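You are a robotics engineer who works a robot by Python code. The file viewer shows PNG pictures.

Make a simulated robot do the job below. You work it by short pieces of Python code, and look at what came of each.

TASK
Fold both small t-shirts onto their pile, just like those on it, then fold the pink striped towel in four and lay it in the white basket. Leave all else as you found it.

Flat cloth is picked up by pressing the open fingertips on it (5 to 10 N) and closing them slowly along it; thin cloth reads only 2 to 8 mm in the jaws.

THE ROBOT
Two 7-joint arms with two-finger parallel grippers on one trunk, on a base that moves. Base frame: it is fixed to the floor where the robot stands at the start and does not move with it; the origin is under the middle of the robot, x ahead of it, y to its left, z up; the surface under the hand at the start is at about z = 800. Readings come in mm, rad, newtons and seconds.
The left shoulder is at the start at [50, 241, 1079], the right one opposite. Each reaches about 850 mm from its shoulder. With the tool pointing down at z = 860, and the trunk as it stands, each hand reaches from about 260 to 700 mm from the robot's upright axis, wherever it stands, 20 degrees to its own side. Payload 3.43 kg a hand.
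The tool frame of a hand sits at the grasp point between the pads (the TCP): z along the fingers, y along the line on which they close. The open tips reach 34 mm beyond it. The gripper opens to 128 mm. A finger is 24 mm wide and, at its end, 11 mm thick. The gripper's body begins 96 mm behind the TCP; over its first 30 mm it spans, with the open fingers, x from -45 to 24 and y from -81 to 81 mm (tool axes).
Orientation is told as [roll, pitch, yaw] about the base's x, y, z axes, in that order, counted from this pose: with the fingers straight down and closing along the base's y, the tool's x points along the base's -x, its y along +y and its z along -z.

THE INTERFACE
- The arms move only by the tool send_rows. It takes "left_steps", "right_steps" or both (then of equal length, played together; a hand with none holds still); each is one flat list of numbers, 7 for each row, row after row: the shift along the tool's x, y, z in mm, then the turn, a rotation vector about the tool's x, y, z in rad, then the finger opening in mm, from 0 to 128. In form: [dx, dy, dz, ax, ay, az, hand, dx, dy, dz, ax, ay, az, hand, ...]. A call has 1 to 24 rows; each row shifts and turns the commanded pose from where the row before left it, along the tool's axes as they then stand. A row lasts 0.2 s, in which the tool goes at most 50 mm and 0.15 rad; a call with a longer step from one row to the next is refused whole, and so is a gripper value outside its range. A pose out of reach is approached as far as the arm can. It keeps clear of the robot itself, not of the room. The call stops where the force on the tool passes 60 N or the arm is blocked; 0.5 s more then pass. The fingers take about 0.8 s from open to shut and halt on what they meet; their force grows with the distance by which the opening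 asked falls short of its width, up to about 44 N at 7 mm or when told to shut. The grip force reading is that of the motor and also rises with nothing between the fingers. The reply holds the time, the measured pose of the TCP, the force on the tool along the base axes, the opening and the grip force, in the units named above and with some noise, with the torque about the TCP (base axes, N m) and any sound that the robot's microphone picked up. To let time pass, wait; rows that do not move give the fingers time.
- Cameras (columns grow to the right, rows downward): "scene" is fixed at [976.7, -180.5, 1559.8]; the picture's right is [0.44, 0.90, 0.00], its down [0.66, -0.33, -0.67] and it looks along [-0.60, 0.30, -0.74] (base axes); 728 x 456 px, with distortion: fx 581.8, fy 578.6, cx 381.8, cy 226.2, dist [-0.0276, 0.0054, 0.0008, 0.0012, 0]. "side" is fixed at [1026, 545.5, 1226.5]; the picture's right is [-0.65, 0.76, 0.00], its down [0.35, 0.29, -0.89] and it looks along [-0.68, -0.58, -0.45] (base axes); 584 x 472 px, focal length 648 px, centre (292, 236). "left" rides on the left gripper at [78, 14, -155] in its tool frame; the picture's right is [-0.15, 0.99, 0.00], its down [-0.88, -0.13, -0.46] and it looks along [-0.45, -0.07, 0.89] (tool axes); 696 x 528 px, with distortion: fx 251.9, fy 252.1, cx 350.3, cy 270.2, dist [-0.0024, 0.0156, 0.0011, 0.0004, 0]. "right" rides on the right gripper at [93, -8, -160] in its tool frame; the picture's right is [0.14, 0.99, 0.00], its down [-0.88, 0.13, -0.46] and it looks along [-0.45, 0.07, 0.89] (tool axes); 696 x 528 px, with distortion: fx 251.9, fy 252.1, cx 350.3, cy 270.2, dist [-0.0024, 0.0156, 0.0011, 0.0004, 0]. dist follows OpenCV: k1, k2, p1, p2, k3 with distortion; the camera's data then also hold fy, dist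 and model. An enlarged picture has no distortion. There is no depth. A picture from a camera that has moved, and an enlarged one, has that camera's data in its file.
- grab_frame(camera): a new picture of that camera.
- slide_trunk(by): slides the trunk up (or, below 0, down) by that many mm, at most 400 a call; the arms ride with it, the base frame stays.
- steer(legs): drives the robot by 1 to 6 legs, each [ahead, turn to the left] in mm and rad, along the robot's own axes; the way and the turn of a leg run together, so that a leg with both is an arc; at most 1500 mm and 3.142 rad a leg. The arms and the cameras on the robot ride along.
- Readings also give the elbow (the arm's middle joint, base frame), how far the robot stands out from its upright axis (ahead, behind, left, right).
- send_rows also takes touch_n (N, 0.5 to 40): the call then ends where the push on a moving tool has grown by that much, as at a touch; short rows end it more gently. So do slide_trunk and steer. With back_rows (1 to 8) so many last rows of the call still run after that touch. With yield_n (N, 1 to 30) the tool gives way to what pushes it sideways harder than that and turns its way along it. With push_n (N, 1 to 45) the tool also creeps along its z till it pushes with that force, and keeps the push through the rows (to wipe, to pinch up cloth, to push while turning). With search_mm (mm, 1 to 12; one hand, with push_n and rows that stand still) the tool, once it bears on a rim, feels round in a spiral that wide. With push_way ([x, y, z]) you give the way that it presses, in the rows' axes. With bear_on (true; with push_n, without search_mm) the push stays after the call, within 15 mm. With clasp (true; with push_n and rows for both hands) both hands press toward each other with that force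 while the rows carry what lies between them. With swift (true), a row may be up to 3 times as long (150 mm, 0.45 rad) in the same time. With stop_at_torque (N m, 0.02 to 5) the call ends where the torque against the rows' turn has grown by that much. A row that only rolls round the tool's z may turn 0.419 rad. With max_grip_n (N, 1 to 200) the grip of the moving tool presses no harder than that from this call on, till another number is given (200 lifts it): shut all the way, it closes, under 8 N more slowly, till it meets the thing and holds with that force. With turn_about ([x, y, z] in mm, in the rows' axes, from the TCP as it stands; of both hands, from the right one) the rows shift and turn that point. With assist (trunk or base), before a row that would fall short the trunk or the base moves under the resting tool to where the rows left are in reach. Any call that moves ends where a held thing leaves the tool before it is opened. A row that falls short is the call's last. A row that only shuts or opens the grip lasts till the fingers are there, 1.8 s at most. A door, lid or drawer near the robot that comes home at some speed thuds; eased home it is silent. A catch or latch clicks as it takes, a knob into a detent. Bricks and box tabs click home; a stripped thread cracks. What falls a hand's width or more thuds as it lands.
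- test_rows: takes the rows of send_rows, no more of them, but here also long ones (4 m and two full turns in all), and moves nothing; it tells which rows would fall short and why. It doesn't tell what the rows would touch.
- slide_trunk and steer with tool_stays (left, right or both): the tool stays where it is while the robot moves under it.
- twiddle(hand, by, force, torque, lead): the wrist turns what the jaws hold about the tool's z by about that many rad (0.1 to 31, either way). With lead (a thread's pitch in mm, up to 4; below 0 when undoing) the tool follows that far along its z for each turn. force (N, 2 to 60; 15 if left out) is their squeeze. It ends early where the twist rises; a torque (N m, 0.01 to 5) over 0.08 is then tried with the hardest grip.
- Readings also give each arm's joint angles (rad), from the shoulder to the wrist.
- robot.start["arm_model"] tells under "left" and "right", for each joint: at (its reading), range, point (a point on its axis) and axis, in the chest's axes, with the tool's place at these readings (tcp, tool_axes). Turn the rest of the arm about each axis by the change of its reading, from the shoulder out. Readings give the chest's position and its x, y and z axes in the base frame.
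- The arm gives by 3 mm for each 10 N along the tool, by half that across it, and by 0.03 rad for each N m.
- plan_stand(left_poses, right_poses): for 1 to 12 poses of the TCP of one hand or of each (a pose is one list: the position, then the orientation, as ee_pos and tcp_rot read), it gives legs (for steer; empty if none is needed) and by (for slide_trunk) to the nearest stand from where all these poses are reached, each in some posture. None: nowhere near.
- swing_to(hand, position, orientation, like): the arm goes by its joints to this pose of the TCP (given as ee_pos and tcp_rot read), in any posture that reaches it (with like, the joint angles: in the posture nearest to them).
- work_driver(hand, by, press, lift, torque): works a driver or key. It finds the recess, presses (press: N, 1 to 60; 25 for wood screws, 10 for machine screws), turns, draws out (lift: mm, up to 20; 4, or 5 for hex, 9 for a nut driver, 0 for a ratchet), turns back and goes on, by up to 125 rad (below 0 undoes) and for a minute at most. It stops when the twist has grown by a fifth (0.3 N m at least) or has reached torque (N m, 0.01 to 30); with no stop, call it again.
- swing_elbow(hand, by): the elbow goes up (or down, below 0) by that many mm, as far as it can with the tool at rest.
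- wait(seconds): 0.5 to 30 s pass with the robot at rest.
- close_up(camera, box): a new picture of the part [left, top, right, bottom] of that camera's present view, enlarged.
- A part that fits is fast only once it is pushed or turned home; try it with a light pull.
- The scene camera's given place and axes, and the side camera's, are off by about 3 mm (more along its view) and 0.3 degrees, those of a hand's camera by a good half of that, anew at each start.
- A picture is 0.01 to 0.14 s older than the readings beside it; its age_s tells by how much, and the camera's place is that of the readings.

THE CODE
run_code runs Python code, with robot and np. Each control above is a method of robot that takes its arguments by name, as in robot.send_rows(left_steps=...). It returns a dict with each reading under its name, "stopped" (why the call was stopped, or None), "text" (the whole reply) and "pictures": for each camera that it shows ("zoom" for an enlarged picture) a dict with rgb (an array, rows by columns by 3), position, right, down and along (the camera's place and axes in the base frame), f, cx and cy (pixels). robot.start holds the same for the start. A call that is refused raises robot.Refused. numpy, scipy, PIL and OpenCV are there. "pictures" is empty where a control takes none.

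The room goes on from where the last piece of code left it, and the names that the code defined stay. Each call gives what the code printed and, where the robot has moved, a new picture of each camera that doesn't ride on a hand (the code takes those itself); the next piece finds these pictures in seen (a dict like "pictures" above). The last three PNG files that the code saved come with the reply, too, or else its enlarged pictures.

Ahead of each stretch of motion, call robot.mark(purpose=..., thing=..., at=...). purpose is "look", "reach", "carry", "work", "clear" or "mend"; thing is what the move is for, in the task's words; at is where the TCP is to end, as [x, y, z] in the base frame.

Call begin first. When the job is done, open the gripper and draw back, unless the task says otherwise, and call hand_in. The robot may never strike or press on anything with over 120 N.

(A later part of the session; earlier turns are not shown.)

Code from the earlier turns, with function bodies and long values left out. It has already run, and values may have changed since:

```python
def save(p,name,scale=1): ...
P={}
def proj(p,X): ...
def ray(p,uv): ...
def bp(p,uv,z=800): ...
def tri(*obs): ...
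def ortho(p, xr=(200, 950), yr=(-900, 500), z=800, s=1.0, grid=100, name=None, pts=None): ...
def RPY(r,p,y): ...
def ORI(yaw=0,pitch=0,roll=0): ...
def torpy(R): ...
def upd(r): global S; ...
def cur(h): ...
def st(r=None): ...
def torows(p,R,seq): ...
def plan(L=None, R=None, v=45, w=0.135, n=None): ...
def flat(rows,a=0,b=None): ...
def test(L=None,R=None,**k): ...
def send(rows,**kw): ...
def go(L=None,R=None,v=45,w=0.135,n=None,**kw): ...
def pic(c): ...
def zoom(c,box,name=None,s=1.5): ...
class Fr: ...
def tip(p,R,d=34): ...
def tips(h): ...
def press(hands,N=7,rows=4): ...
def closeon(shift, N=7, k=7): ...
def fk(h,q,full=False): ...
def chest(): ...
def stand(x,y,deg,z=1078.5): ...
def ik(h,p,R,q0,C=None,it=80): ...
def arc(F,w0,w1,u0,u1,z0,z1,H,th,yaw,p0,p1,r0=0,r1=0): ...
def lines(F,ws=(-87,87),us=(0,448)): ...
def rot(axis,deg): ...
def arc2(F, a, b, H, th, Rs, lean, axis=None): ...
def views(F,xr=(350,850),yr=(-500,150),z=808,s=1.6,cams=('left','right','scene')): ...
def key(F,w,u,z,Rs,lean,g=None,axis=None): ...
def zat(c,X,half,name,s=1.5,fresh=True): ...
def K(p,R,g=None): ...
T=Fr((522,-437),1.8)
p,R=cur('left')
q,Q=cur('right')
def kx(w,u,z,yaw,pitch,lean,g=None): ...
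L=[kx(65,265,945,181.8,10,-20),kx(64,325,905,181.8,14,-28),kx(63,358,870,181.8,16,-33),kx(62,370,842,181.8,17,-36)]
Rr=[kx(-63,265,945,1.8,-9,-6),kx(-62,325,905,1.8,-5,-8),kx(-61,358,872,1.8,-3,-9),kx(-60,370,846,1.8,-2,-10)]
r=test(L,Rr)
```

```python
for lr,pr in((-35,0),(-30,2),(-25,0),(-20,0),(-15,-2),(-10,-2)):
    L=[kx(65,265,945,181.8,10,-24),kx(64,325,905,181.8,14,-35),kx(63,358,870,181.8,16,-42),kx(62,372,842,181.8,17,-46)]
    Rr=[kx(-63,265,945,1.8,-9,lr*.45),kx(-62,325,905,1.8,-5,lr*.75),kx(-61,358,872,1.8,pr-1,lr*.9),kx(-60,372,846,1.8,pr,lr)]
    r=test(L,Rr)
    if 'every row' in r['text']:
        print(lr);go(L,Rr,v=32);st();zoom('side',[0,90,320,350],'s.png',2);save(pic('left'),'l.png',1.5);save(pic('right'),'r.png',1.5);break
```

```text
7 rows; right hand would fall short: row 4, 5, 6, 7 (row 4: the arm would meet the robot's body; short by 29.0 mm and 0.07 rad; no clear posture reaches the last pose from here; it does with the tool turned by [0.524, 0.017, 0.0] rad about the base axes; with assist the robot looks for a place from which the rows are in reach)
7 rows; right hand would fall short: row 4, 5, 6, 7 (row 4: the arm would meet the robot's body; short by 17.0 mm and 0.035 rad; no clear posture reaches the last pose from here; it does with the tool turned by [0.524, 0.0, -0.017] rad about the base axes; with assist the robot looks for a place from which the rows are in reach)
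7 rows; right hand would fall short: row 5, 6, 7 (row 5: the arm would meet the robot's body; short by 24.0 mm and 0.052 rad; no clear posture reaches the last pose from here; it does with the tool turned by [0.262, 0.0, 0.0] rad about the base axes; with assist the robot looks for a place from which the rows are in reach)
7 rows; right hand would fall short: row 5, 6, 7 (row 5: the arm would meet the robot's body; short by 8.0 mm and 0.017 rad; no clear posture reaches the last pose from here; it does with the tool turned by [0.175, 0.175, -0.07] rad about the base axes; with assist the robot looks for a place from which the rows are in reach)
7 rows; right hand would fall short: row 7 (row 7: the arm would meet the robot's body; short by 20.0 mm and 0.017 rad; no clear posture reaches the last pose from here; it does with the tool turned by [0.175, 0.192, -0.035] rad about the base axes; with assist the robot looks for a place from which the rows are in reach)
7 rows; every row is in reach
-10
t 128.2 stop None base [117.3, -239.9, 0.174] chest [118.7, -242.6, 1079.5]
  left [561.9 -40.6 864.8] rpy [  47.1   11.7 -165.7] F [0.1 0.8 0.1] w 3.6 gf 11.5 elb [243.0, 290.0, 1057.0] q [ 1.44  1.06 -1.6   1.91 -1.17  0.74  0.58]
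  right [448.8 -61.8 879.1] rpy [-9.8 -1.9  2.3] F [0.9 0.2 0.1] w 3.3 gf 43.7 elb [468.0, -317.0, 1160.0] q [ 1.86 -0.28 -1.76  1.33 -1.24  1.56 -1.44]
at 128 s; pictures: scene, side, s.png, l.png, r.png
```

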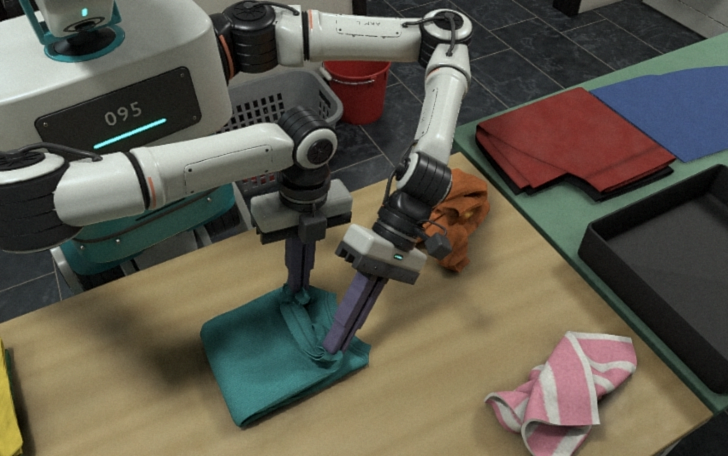

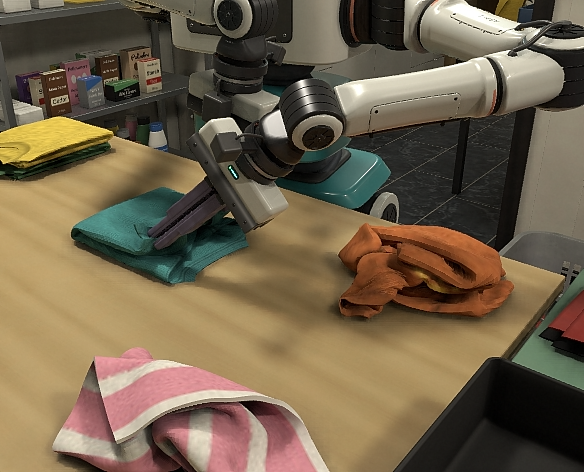

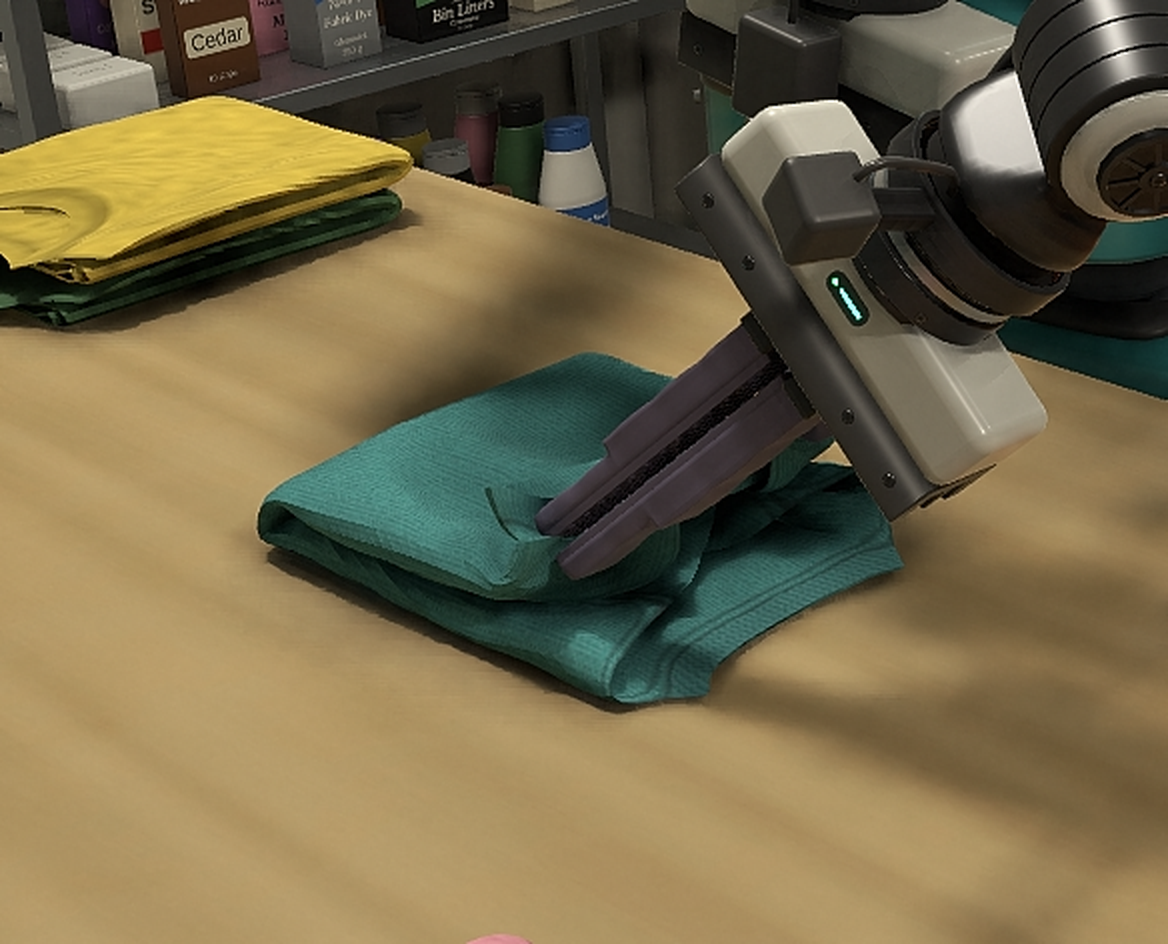

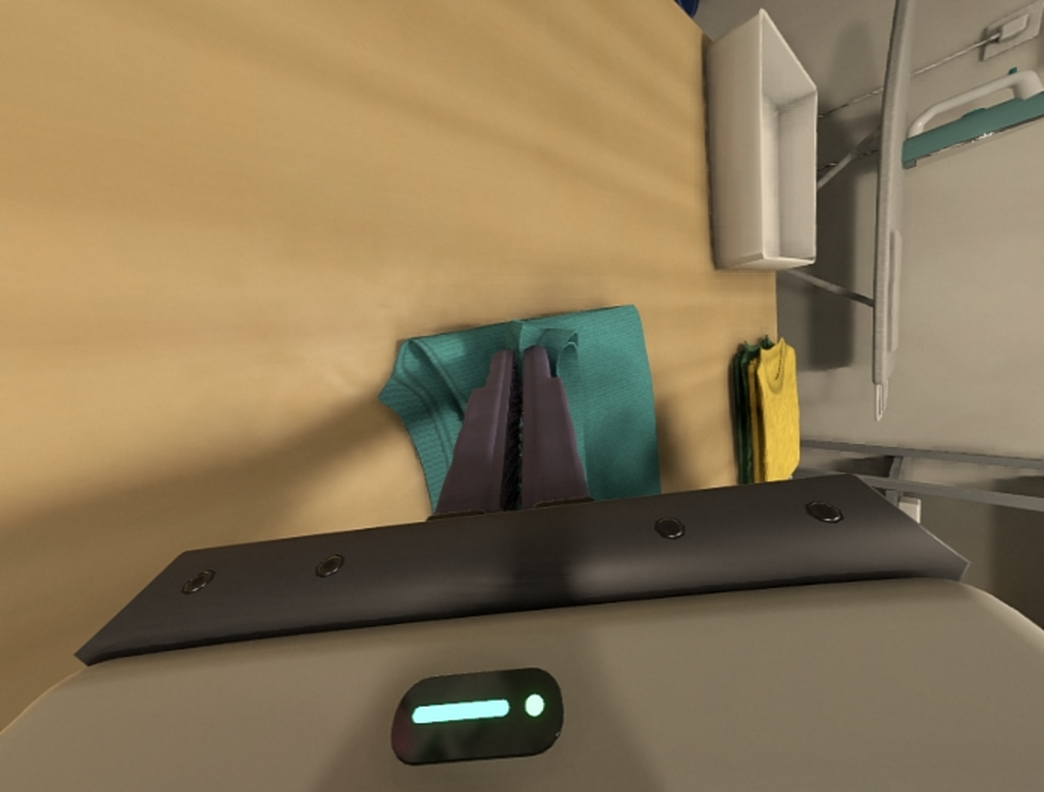

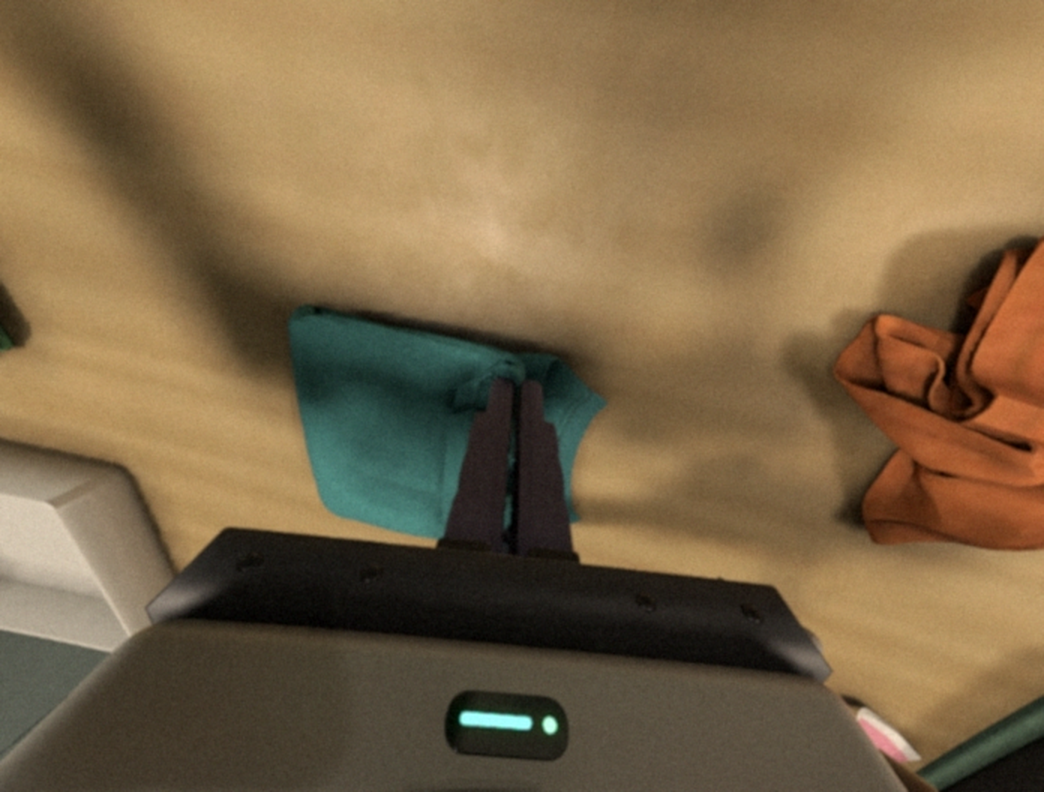

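```python
robot.mark(purpose='clear',thing='teal t-shirt',at=list(T(62,420,960)))
L=[kx(62,380,844,181.8,17,-38,22),kx(62,425,838,181.8,17,-22,24),kx(66,435,870,181.8,15,-12,30),kx(70,400,940,181.8,12,-5,40)]
Rr=[kx(-60,378,846,1.8,-2,-5,22),kx(-60,420,840,1.8,-2,10,24),kx(-62,428,872,1.8,-3,14,30),kx(-66,330,950,1.8,-5,10,40)]
r=test(L,Rr)
if 'every row' in r['text']:
    go(L,Rr,v=[20,15,30,45],n=[3,3,1,3]);st();zoom('side',[0,90,320,350],'s.png',2)
    ortho(pic('left'),name='a.png',xr=(350,700),yr=(-300,100),z=825,s=2,grid=50);ortho(pic('right'),name='b.png',xr=(350,700),yr=(-300,100),z=825,s=2,grid=50)
```

```text
10 rows; every row is in reach
t 131.1 stop None base [117.3, -239.9, 0.174] chest [118.7, -242.2, 1079.6]
  left [571.7 -32.1 973.6] rpy [   5.1   12.1 -177.2] F [-1.8  2.3 -1.9] w 39.6 gf 0.2 elb [330.0, 217.0, 1176.0] q [ 1.96  0.66 -1.67  1.78 -1.37  1.45  0.98]
  right [ 442.7 -113.9  983.8] rpy [10.3 -5.1  0.7] F [ 0.  -0.8  0.1] w 40.3 gf 0.1 elb [491.0, -449.0, 1211.0] q [ 2.01  0.16 -1.54  1.83 -1.26  1.4  -1.29]
at 131 s; pictures: scene, side, s.png, a.png, b.png
```

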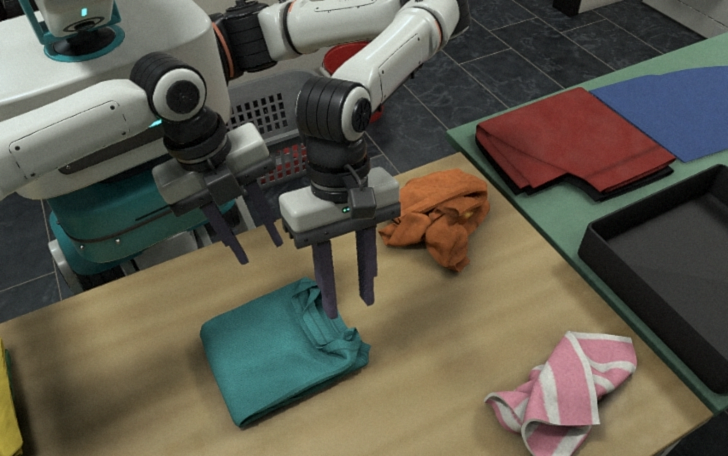

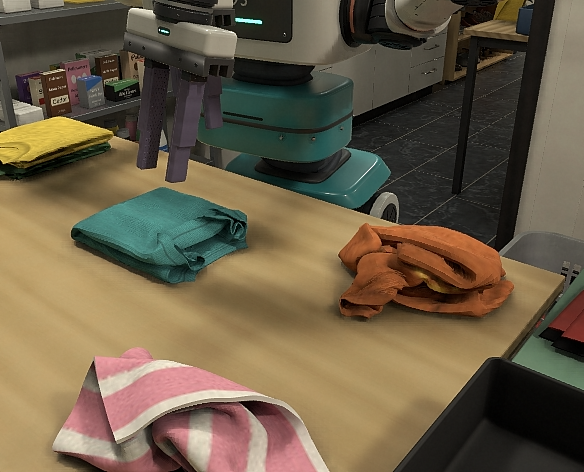

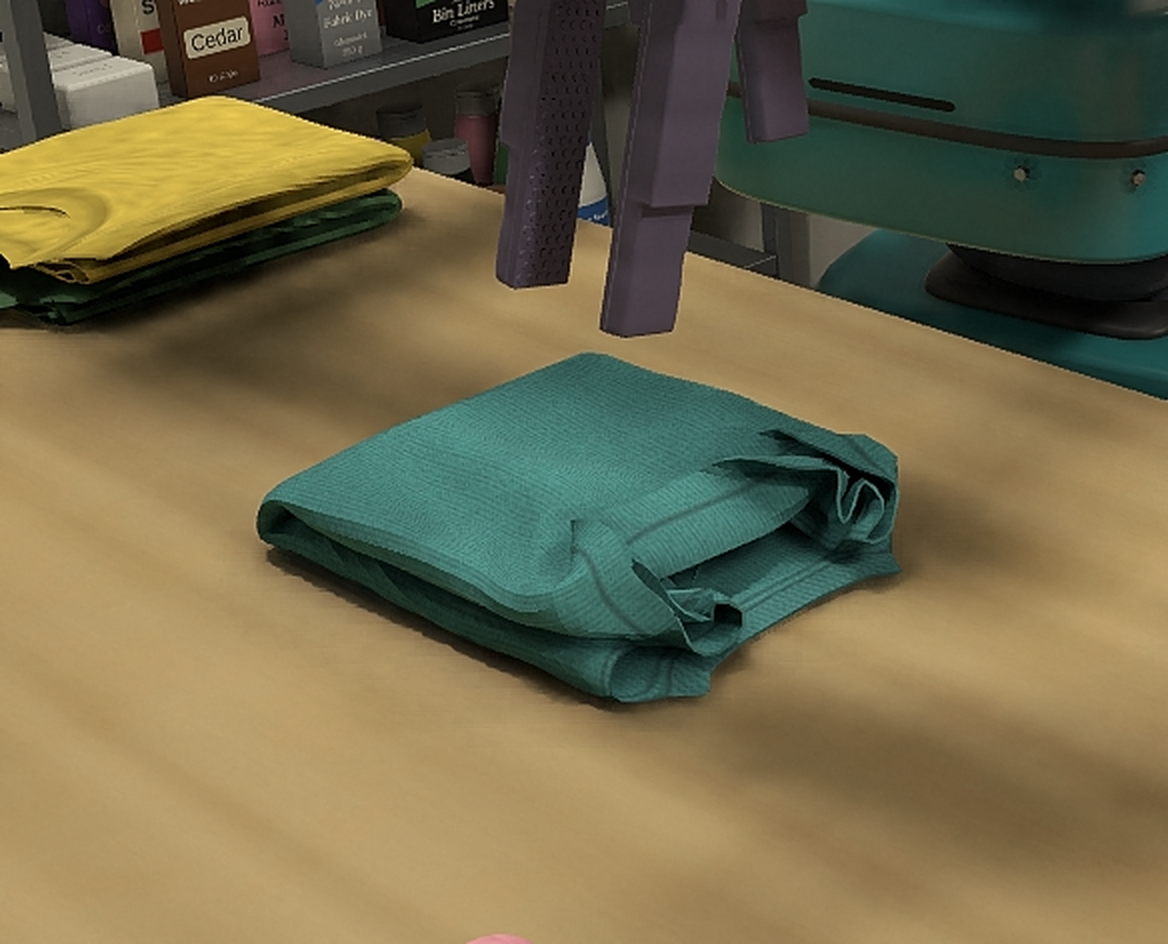

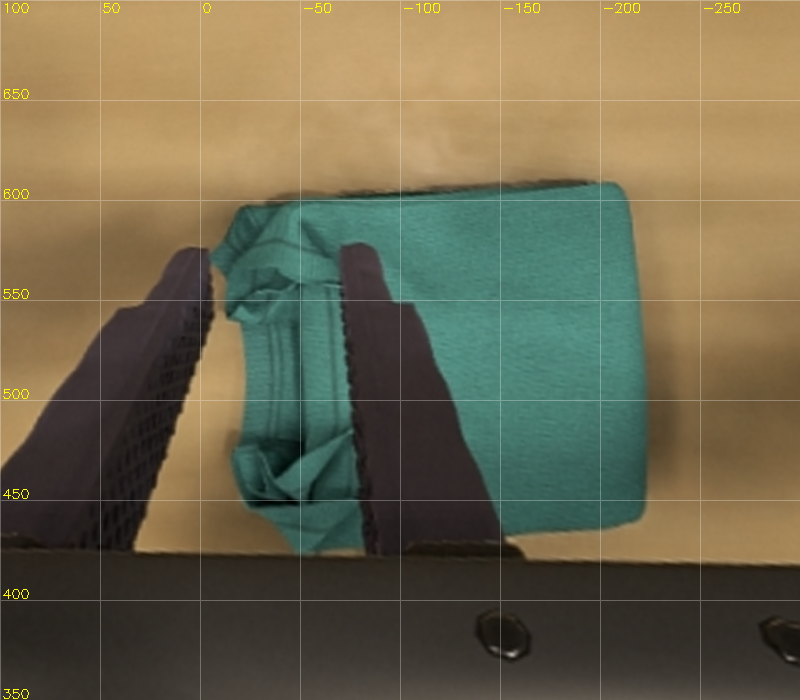

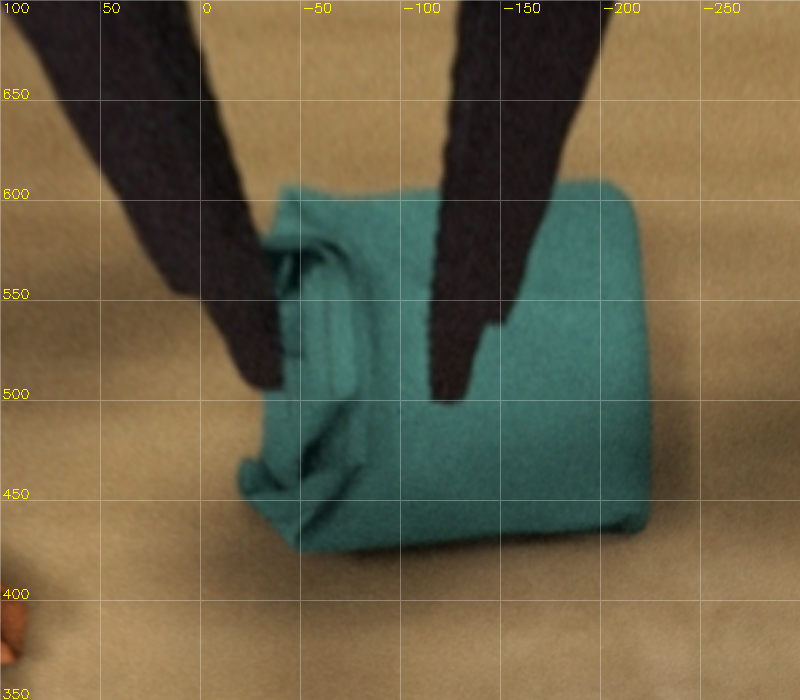

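```python
Za=zat('left',[520,-55,835],110,'a.png');Zb=zat('scene',[520,-55,835],70,'b.png');Zs=zat('side',[520,-55,835],70,'c.png');Zr=zat('right',[520,-55,835],110,None)
```

```text
at 131 s; pictures: a.png, b.png, c.png
```

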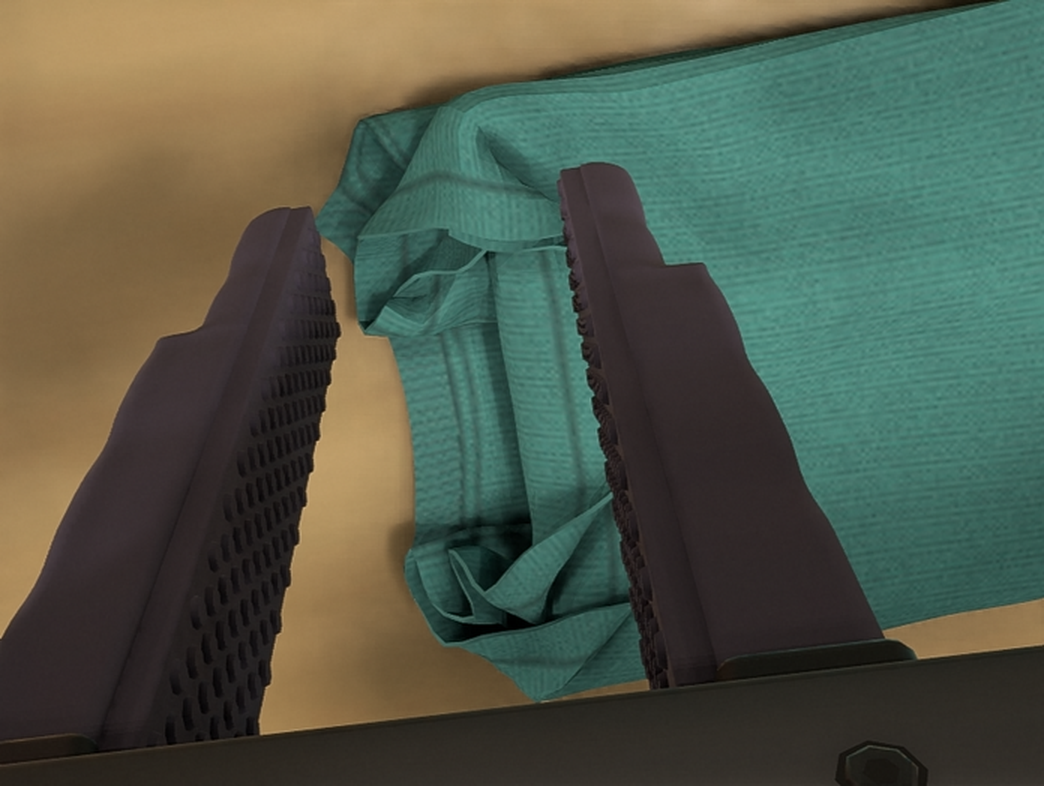

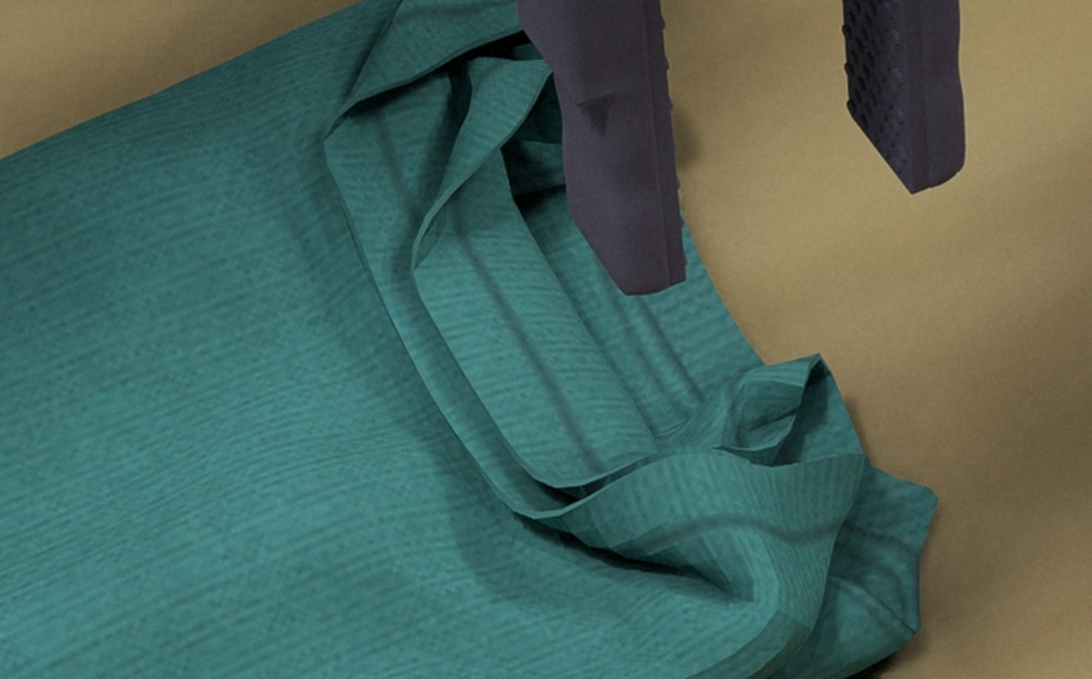

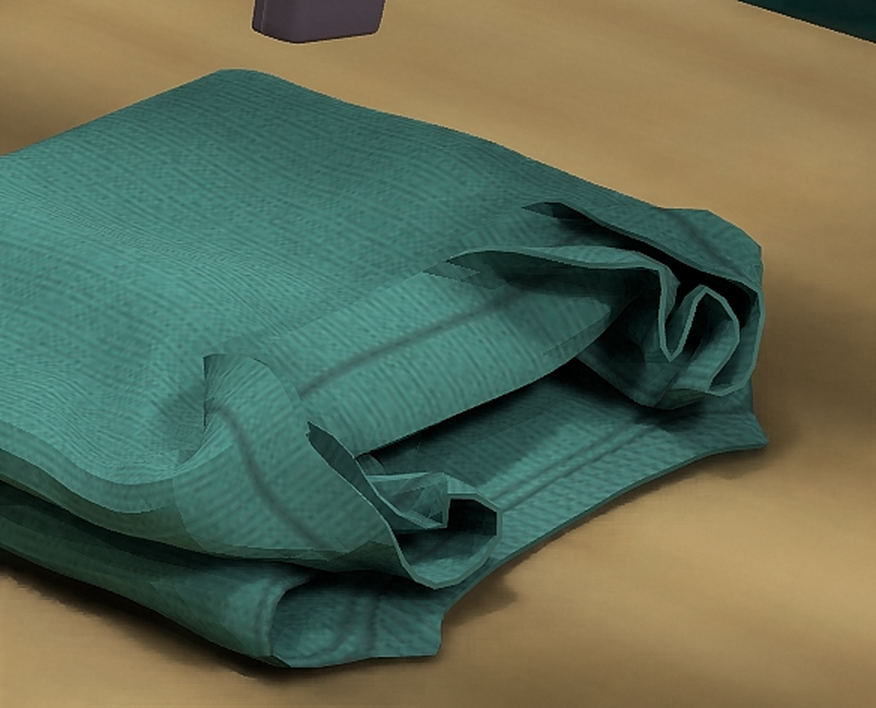

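```python
print(tri((Zb,(416/1.5,262/1.5)),(Zs,(430/1.5,272/1.5))),tri((Zb,(327/1.5,140/1.5)),(Zs,(525/1.5,208/1.5))),tri((Zb,(520/1.5,513/1.5)),(Zs,(205/1.5,358/1.5))))
print(tri((Za,(358/1.5,236/1.5)),(Zb,(866/1.5,458/1.5)),(Zs,(410/1.5,580/1.5))),tri((Za,(318/1.5,225/1.5)),(Zb,(937/1.5,497/1.5)),(Zs,(440/1.5,652/1.5))))
Rs=ORI(181.8)
L=[K([518,-104,880],Rs,0),K([518,-102,834],Rs,0),K([516,-55,832],Rs,0),K([515,0,826],Rs,0),K([530,5,890],ORI(150),30)]
Rr=[K([440,-200,930],ORI(-20),34),K([440,-230,930],ORI(-40),34),K([440,-240,930],ORI(-70),34),K([440,-250,930],ORI(-105),34),K([440,-250,930],ORI(-135),34)]
r=test(L,Rr)
```

```text
(array([502.7, -73.9, 845.6]), [3.2, 3.2]) (array([469.5, -79.4, 847.5]), [2.8, 2.8]) (array([562.7, -76.7, 846.6]), [3.4, 3.4])
(array([565.5, -12.2, 819.1]), [3.2, 5.6, 4.0]) (array([ 5.694e+02, -8.000e-01,  8.068e+02]), [3.8, 4.5, 2.7])
21 rows; every row is in reach
at 131 s; pictures: scene, side
```

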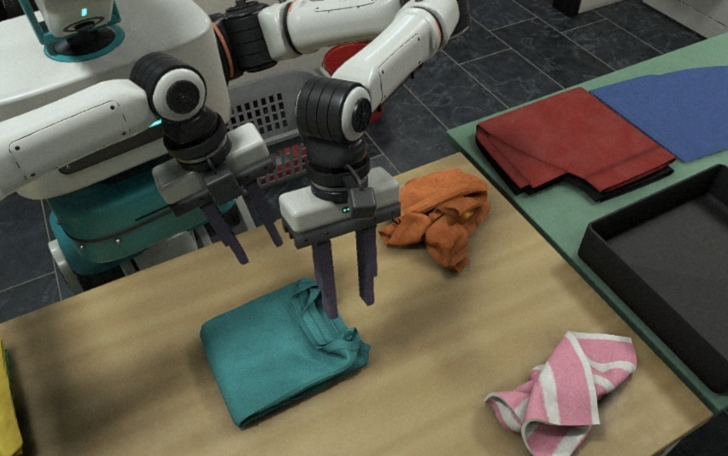

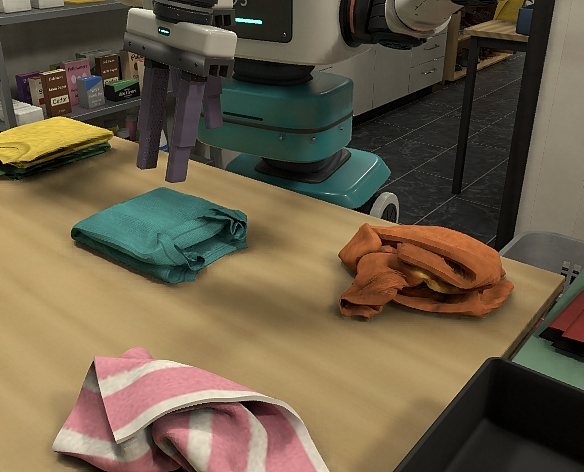

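```python
Rs=ORI(100)
L=[K([530,-80,900],ORI(140),36),K([520,-108,865],Rs,36),K([520,-106,834],Rs,36),K([518,-60,832],Rs,36),K([517,-2,826],Rs,36),K([530,-5,890],ORI(70),34)]
Rr=[K([440,-260,940],ORI(-40),34),K([435,-290,930],ORI(-80),34),K([435,-290,930],ORI(-95),34),K([435,-290,925],ORI(-115),34),K([435,-290,920],ORI(-140),34),K([435,-285,910],ORI(-170,-8),34)]
r=test(L,Rr)
if 'every row' in r['text']:
    robot.mark(purpose='work',thing='teal t-shirt',at=[517,-2,860])
    go(L,Rr,v=[45,45,20,16,16,40],w=.149);st();Zs=zat('side',[520,-100,835],120,'c.png');ortho(pic('scene'),name='b.png',xr=(350,700),yr=(-300,100),z=825,s=2,grid=50)
    save(pic('right'),'r.png',1.5)
```

```text
26 rows; every row is in reach
t 136.4 stop None base [117.3, -239.9, 0.174] chest [118.8, -242.4, 1079.7]
  left [530.1  -5.1 923.3] rpy [-0.2  0.  69.9] F [-1.9  1.7 -1.7] w 34.6 gf 0.0 elb [336.0, 224.0, 1139.0] q [ 1.81  0.68 -1.62  1.79 -1.37  1.62 -0.99]
  right [ 439.9 -284.8  945. ] rpy [   0.7   -8.3 -170.1] F [-2.3 -3.4 -2.4] w 34.3 gf 0.0 elb [438.0, -560.0, 1271.0] q [ 2.35  0.48 -2.05  2.09 -0.84  1.27  1.29]
at 136 s; pictures: scene, side, c.png, b.png, r.png
```

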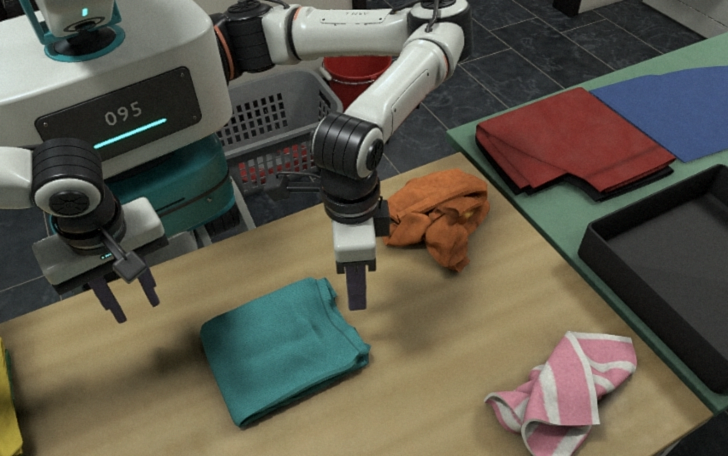

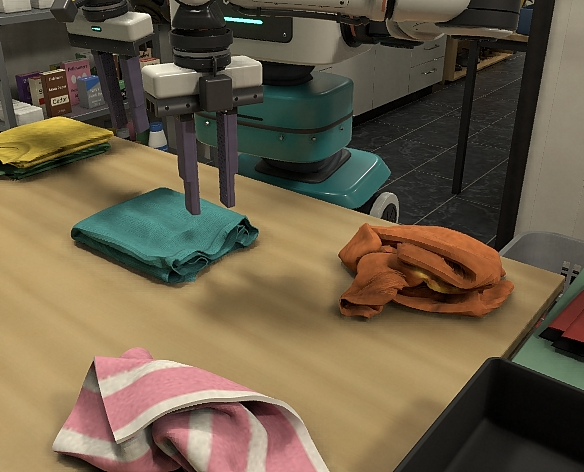

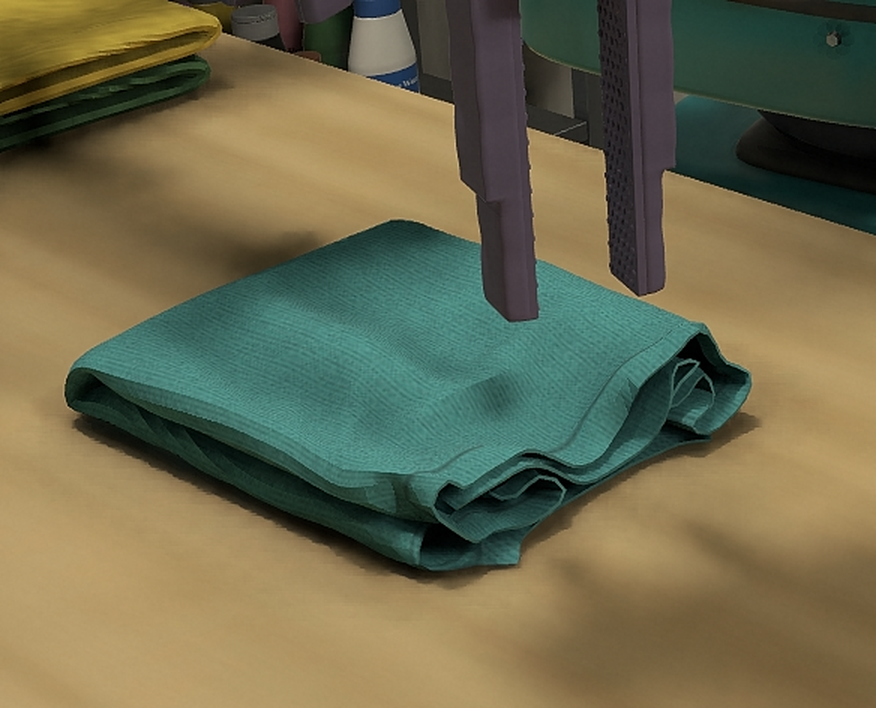

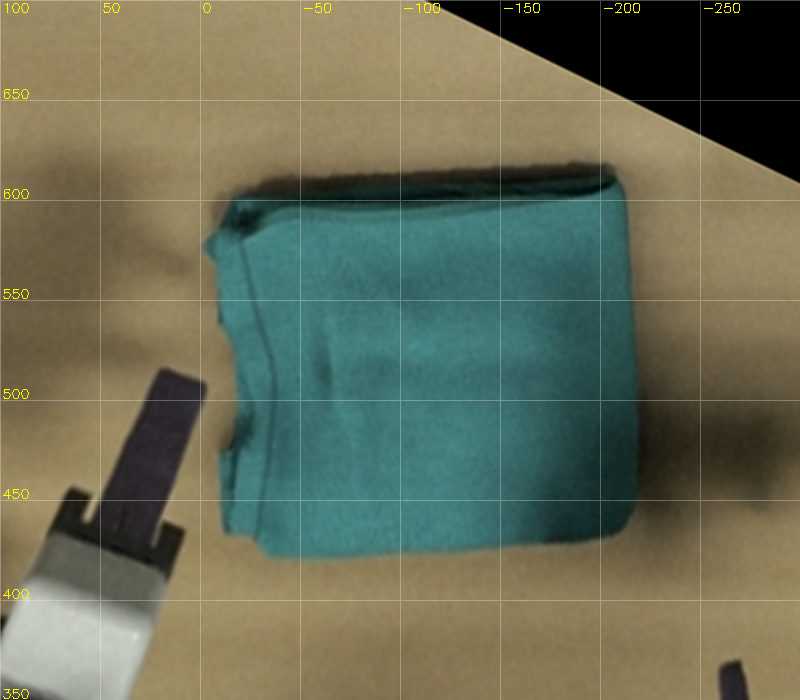

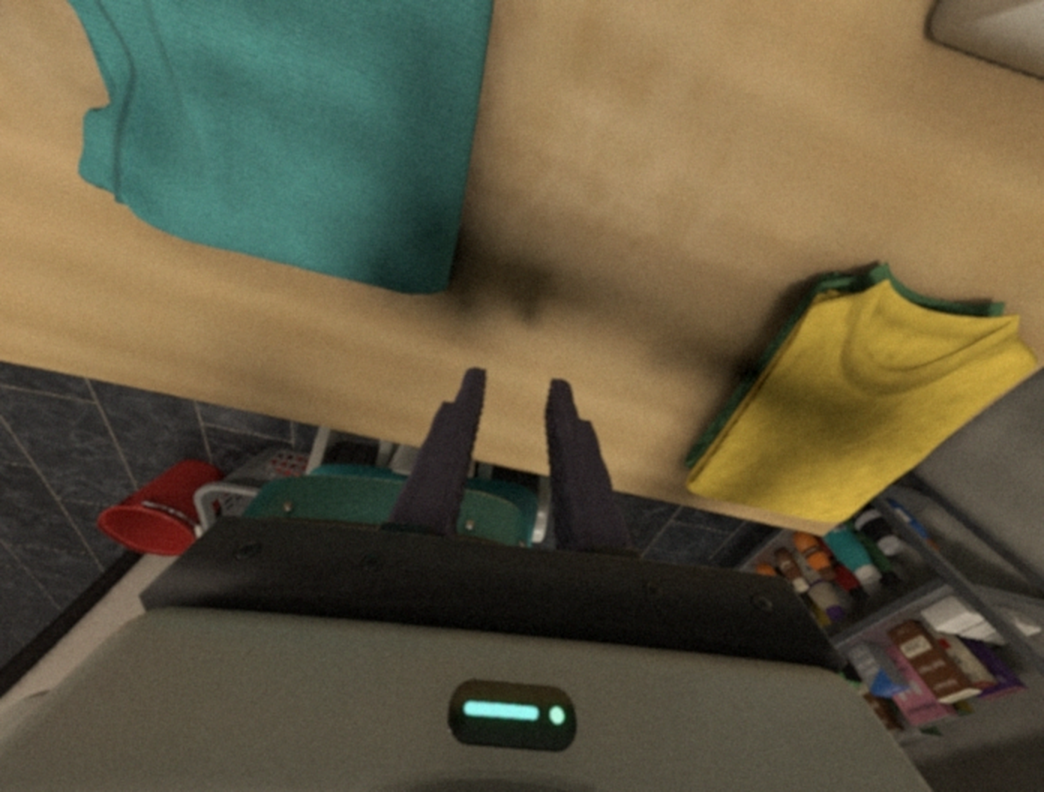

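```python
ortho(P['right'],name='a.png',xr=(400,650),yr=(-300,-100),z=815,s=3,grid=50)
robot.mark(purpose='reach',thing='teal t-shirt',at=[576,-205,845])
upd(robot.steer(legs=[[-52,-0.35]]));st()
def kk(x,y,z,yaw,pitch,lean=0,g=None,axis=(1,0,0)):
    R=rot(axis,lean)@ORI(yaw,pitch);return (tip([x,y,z],R),R,g)
# with yaw 182 the pitch sign is reversed
L=[kk(580,-180,880,20,14,4,32),kk(578,-207,850,2,20,6,32)]
Rr=[kk(440,-230,885,-178,16,4,32),kk(461,-211,850,-178,20,6,32)]
print(L[-1][1][:,2],Rr[-1][1][:,2]);r=test(L,Rr)
if 'every row' in r['text']:
    go(L,Rr,v=[45,25],w=.149);st();zoom('left',[200,130,500,350],'l.png');zoom('right',[200,130,500,350],'r.png')
```

```text
t 138.1 stop None base [68.7, -242.3, -0.17] chest [66.8, -242.6, 1079.7]
  left [ 535.1 -160.5  923.8] rpy [-0.1  0.1 49.7] F [-0.6  1.  -0.3] w 34.6 gf 0.0 elb [431.0, 122.0, 1139.0] q [ 1.81  0.68 -1.62  1.79 -1.37  1.62 -0.99]
  right [ 353.9 -392.1  945.3] rpy [  0.6  -8.1 170. ] F [-3.5 -0.9 -2.6] w 34.3 gf 0.0 elb [258.0, -650.0, 1272.0] q [ 2.35  0.48 -2.05  2.09 -0.84  1.27  1.29]
[-0.34181179  0.08635368 -0.93579257] [ 0.34181179  0.11009557 -0.9332972 ]
8 rows; every row is in reach
t 140.0 stop None base [68.5, -242.3, -0.172] chest [66.8, -242.1, 1080.1]
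  left [ 588.7 -209.4  881.8] rpy [ 6.2 19.9  4. ] F [ 0.4 -1.3  1.1] w 32.7 gf 0.1 elb [468.0, -7.0, 1097.0] q [ 1.63  0.26 -1.61  0.98 -1.28  1.87 -2.16]
  right [ 448.7 -213.8  882. ] rpy [  -6.1   19.8 -179.9] F [-3.1 -2.6 -0.6] w 32.3 gf 0.0 elb [312.0, -475.0, 1281.0] q [ 2.32 -0.12 -2.08  1.9  -1.34  0.78  1.69]
at 140 s; pictures: scene, side, a.png, l.png, r.png
```

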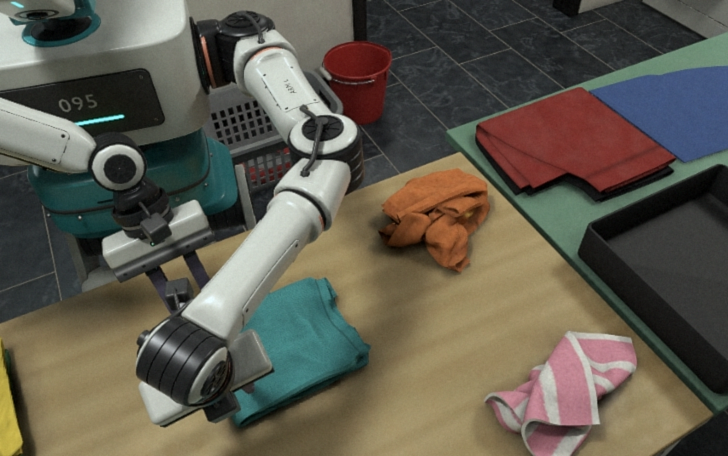

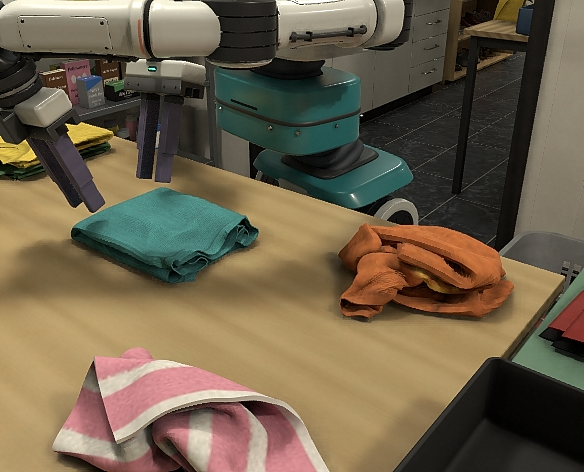

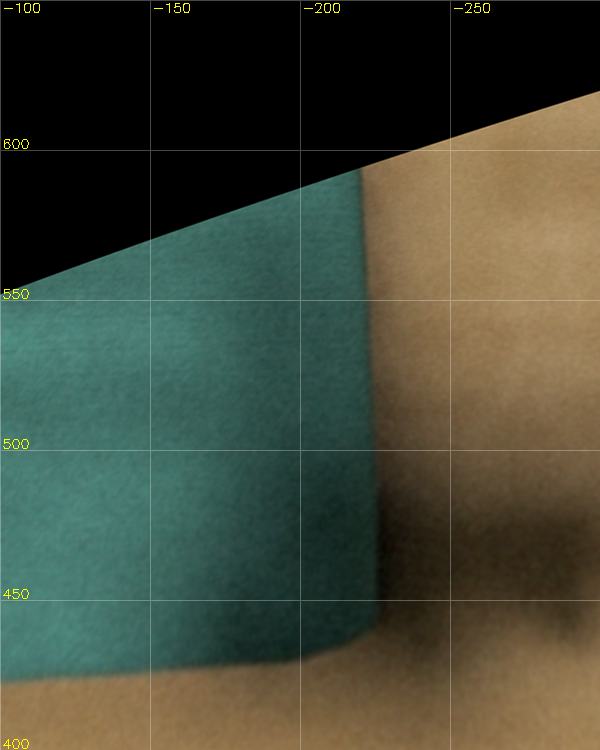

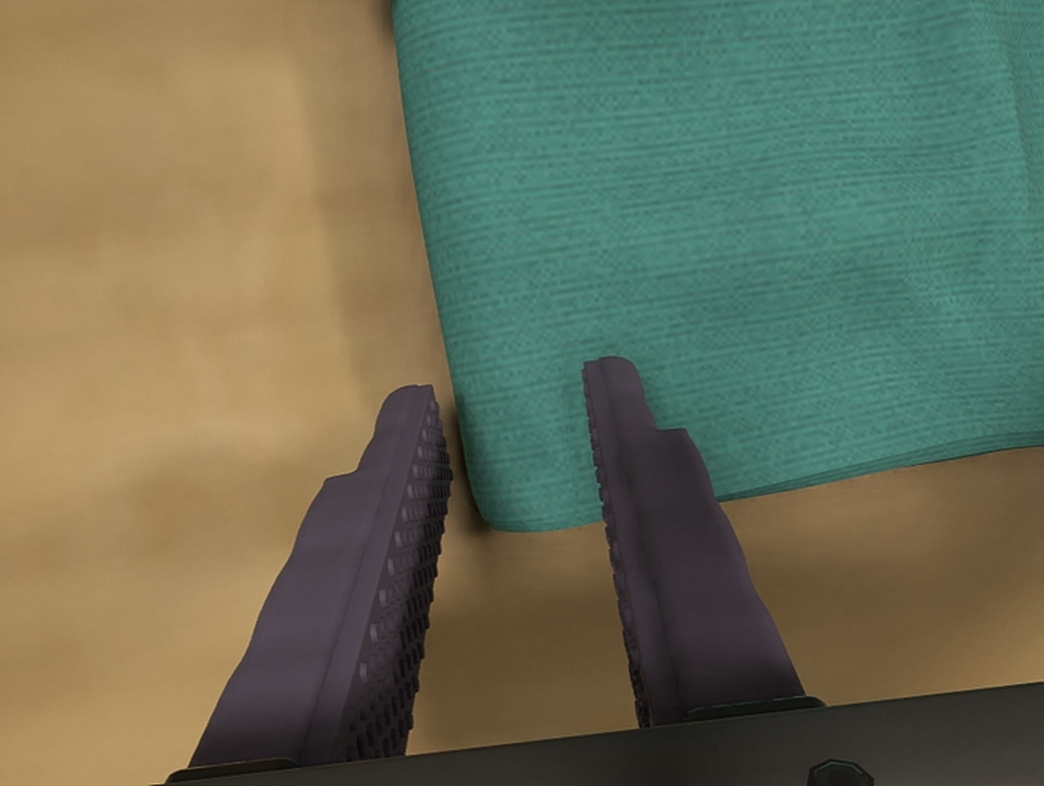

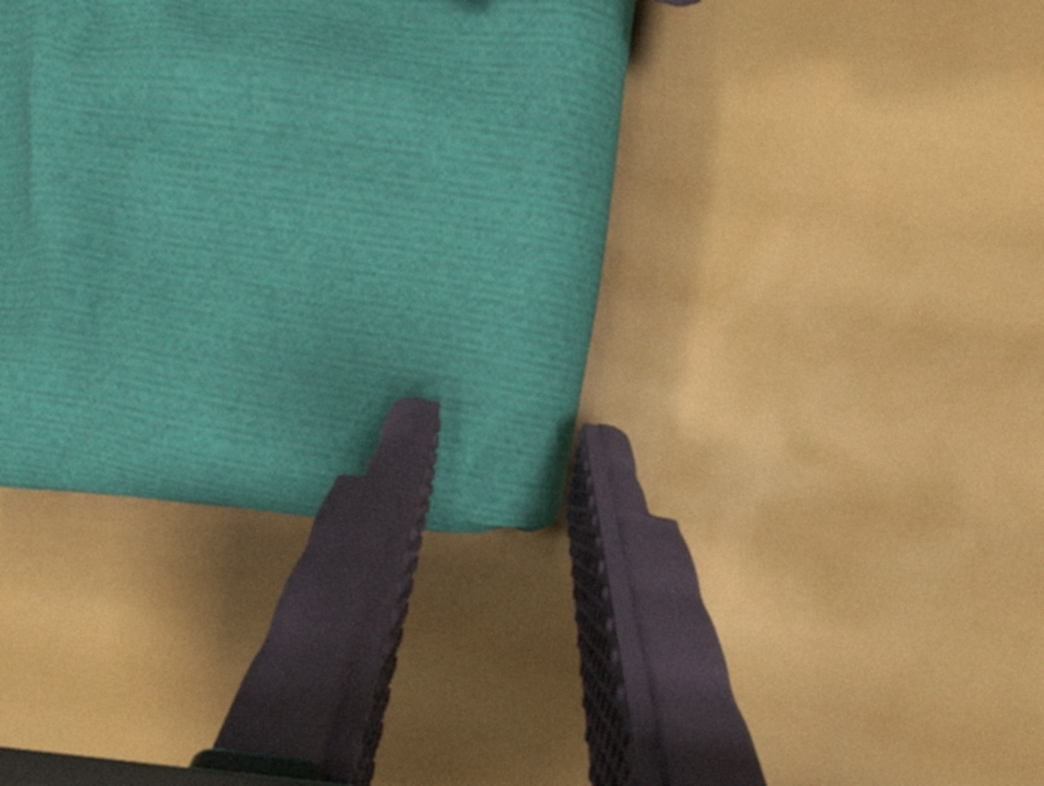

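```python
robot.mark(purpose='work',thing='teal t-shirt',at=[589,-200,841])
go([kk(578,-213,811,2,20,6,36)],[kk(461,-218,811,-178,20,6,36)],v=14)
press(['left','right'],N=8,rows=4);st()
zoom('left',[230,150,470,330],'a.png')
closeon({'left':13,'right':-13},N=8,k=7);st()
zoom('left',[230,150,470,330],'l.png');zoom('right',[230,170,470,350],'r.png')
```

```text
t 142.1 stop None base [68.5, -242.3, -0.172] chest [66.1, -242.5, 1080.2]
  left [ 589.4 -216.2  841.4] rpy [ 6.8 19.4  4.2] F [-0.6  0.1  8.3] w 35.6 gf 0.8 elb [468.0, -16.0, 1078.0] q [ 1.57  0.23 -1.63  0.96 -1.32  1.8  -2.17]
  right [ 451.4 -221.8  840.4] rpy [ -6.8  20.1 179.3] F [-3.4 -2.3  5. ] w 36.3 gf 0.1 elb [323.0, -463.0, 1266.0] q [ 2.26 -0.17 -2.18  1.92 -1.48  0.68  1.82]
t 144.4 stop None base [68.5, -242.3, -0.172] chest [65.7, -242.8, 1080.2]
  left [ 587.3 -204.3  842.8] rpy [ 6.4 19.3  4.4] F [-1.7 -3.7  8.1] w 7.3 gf 14.3 elb [468.0, 0.0, 1078.0] q [ 1.57  0.28 -1.63  1.02 -1.32  1.8  -2.15]
  right [ 452.  -209.9  841.2] rpy [ -6.7  20.8 179.6] F [-1.2 -5.5  6.5] w 7.3 gf 16.7 elb [323.0, -453.0, 1263.0] q [ 2.26 -0.2  -2.16  1.9  -1.48  0.69  1.83]
at 144 s; pictures: scene, side, a.png, l.png, r.png
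```

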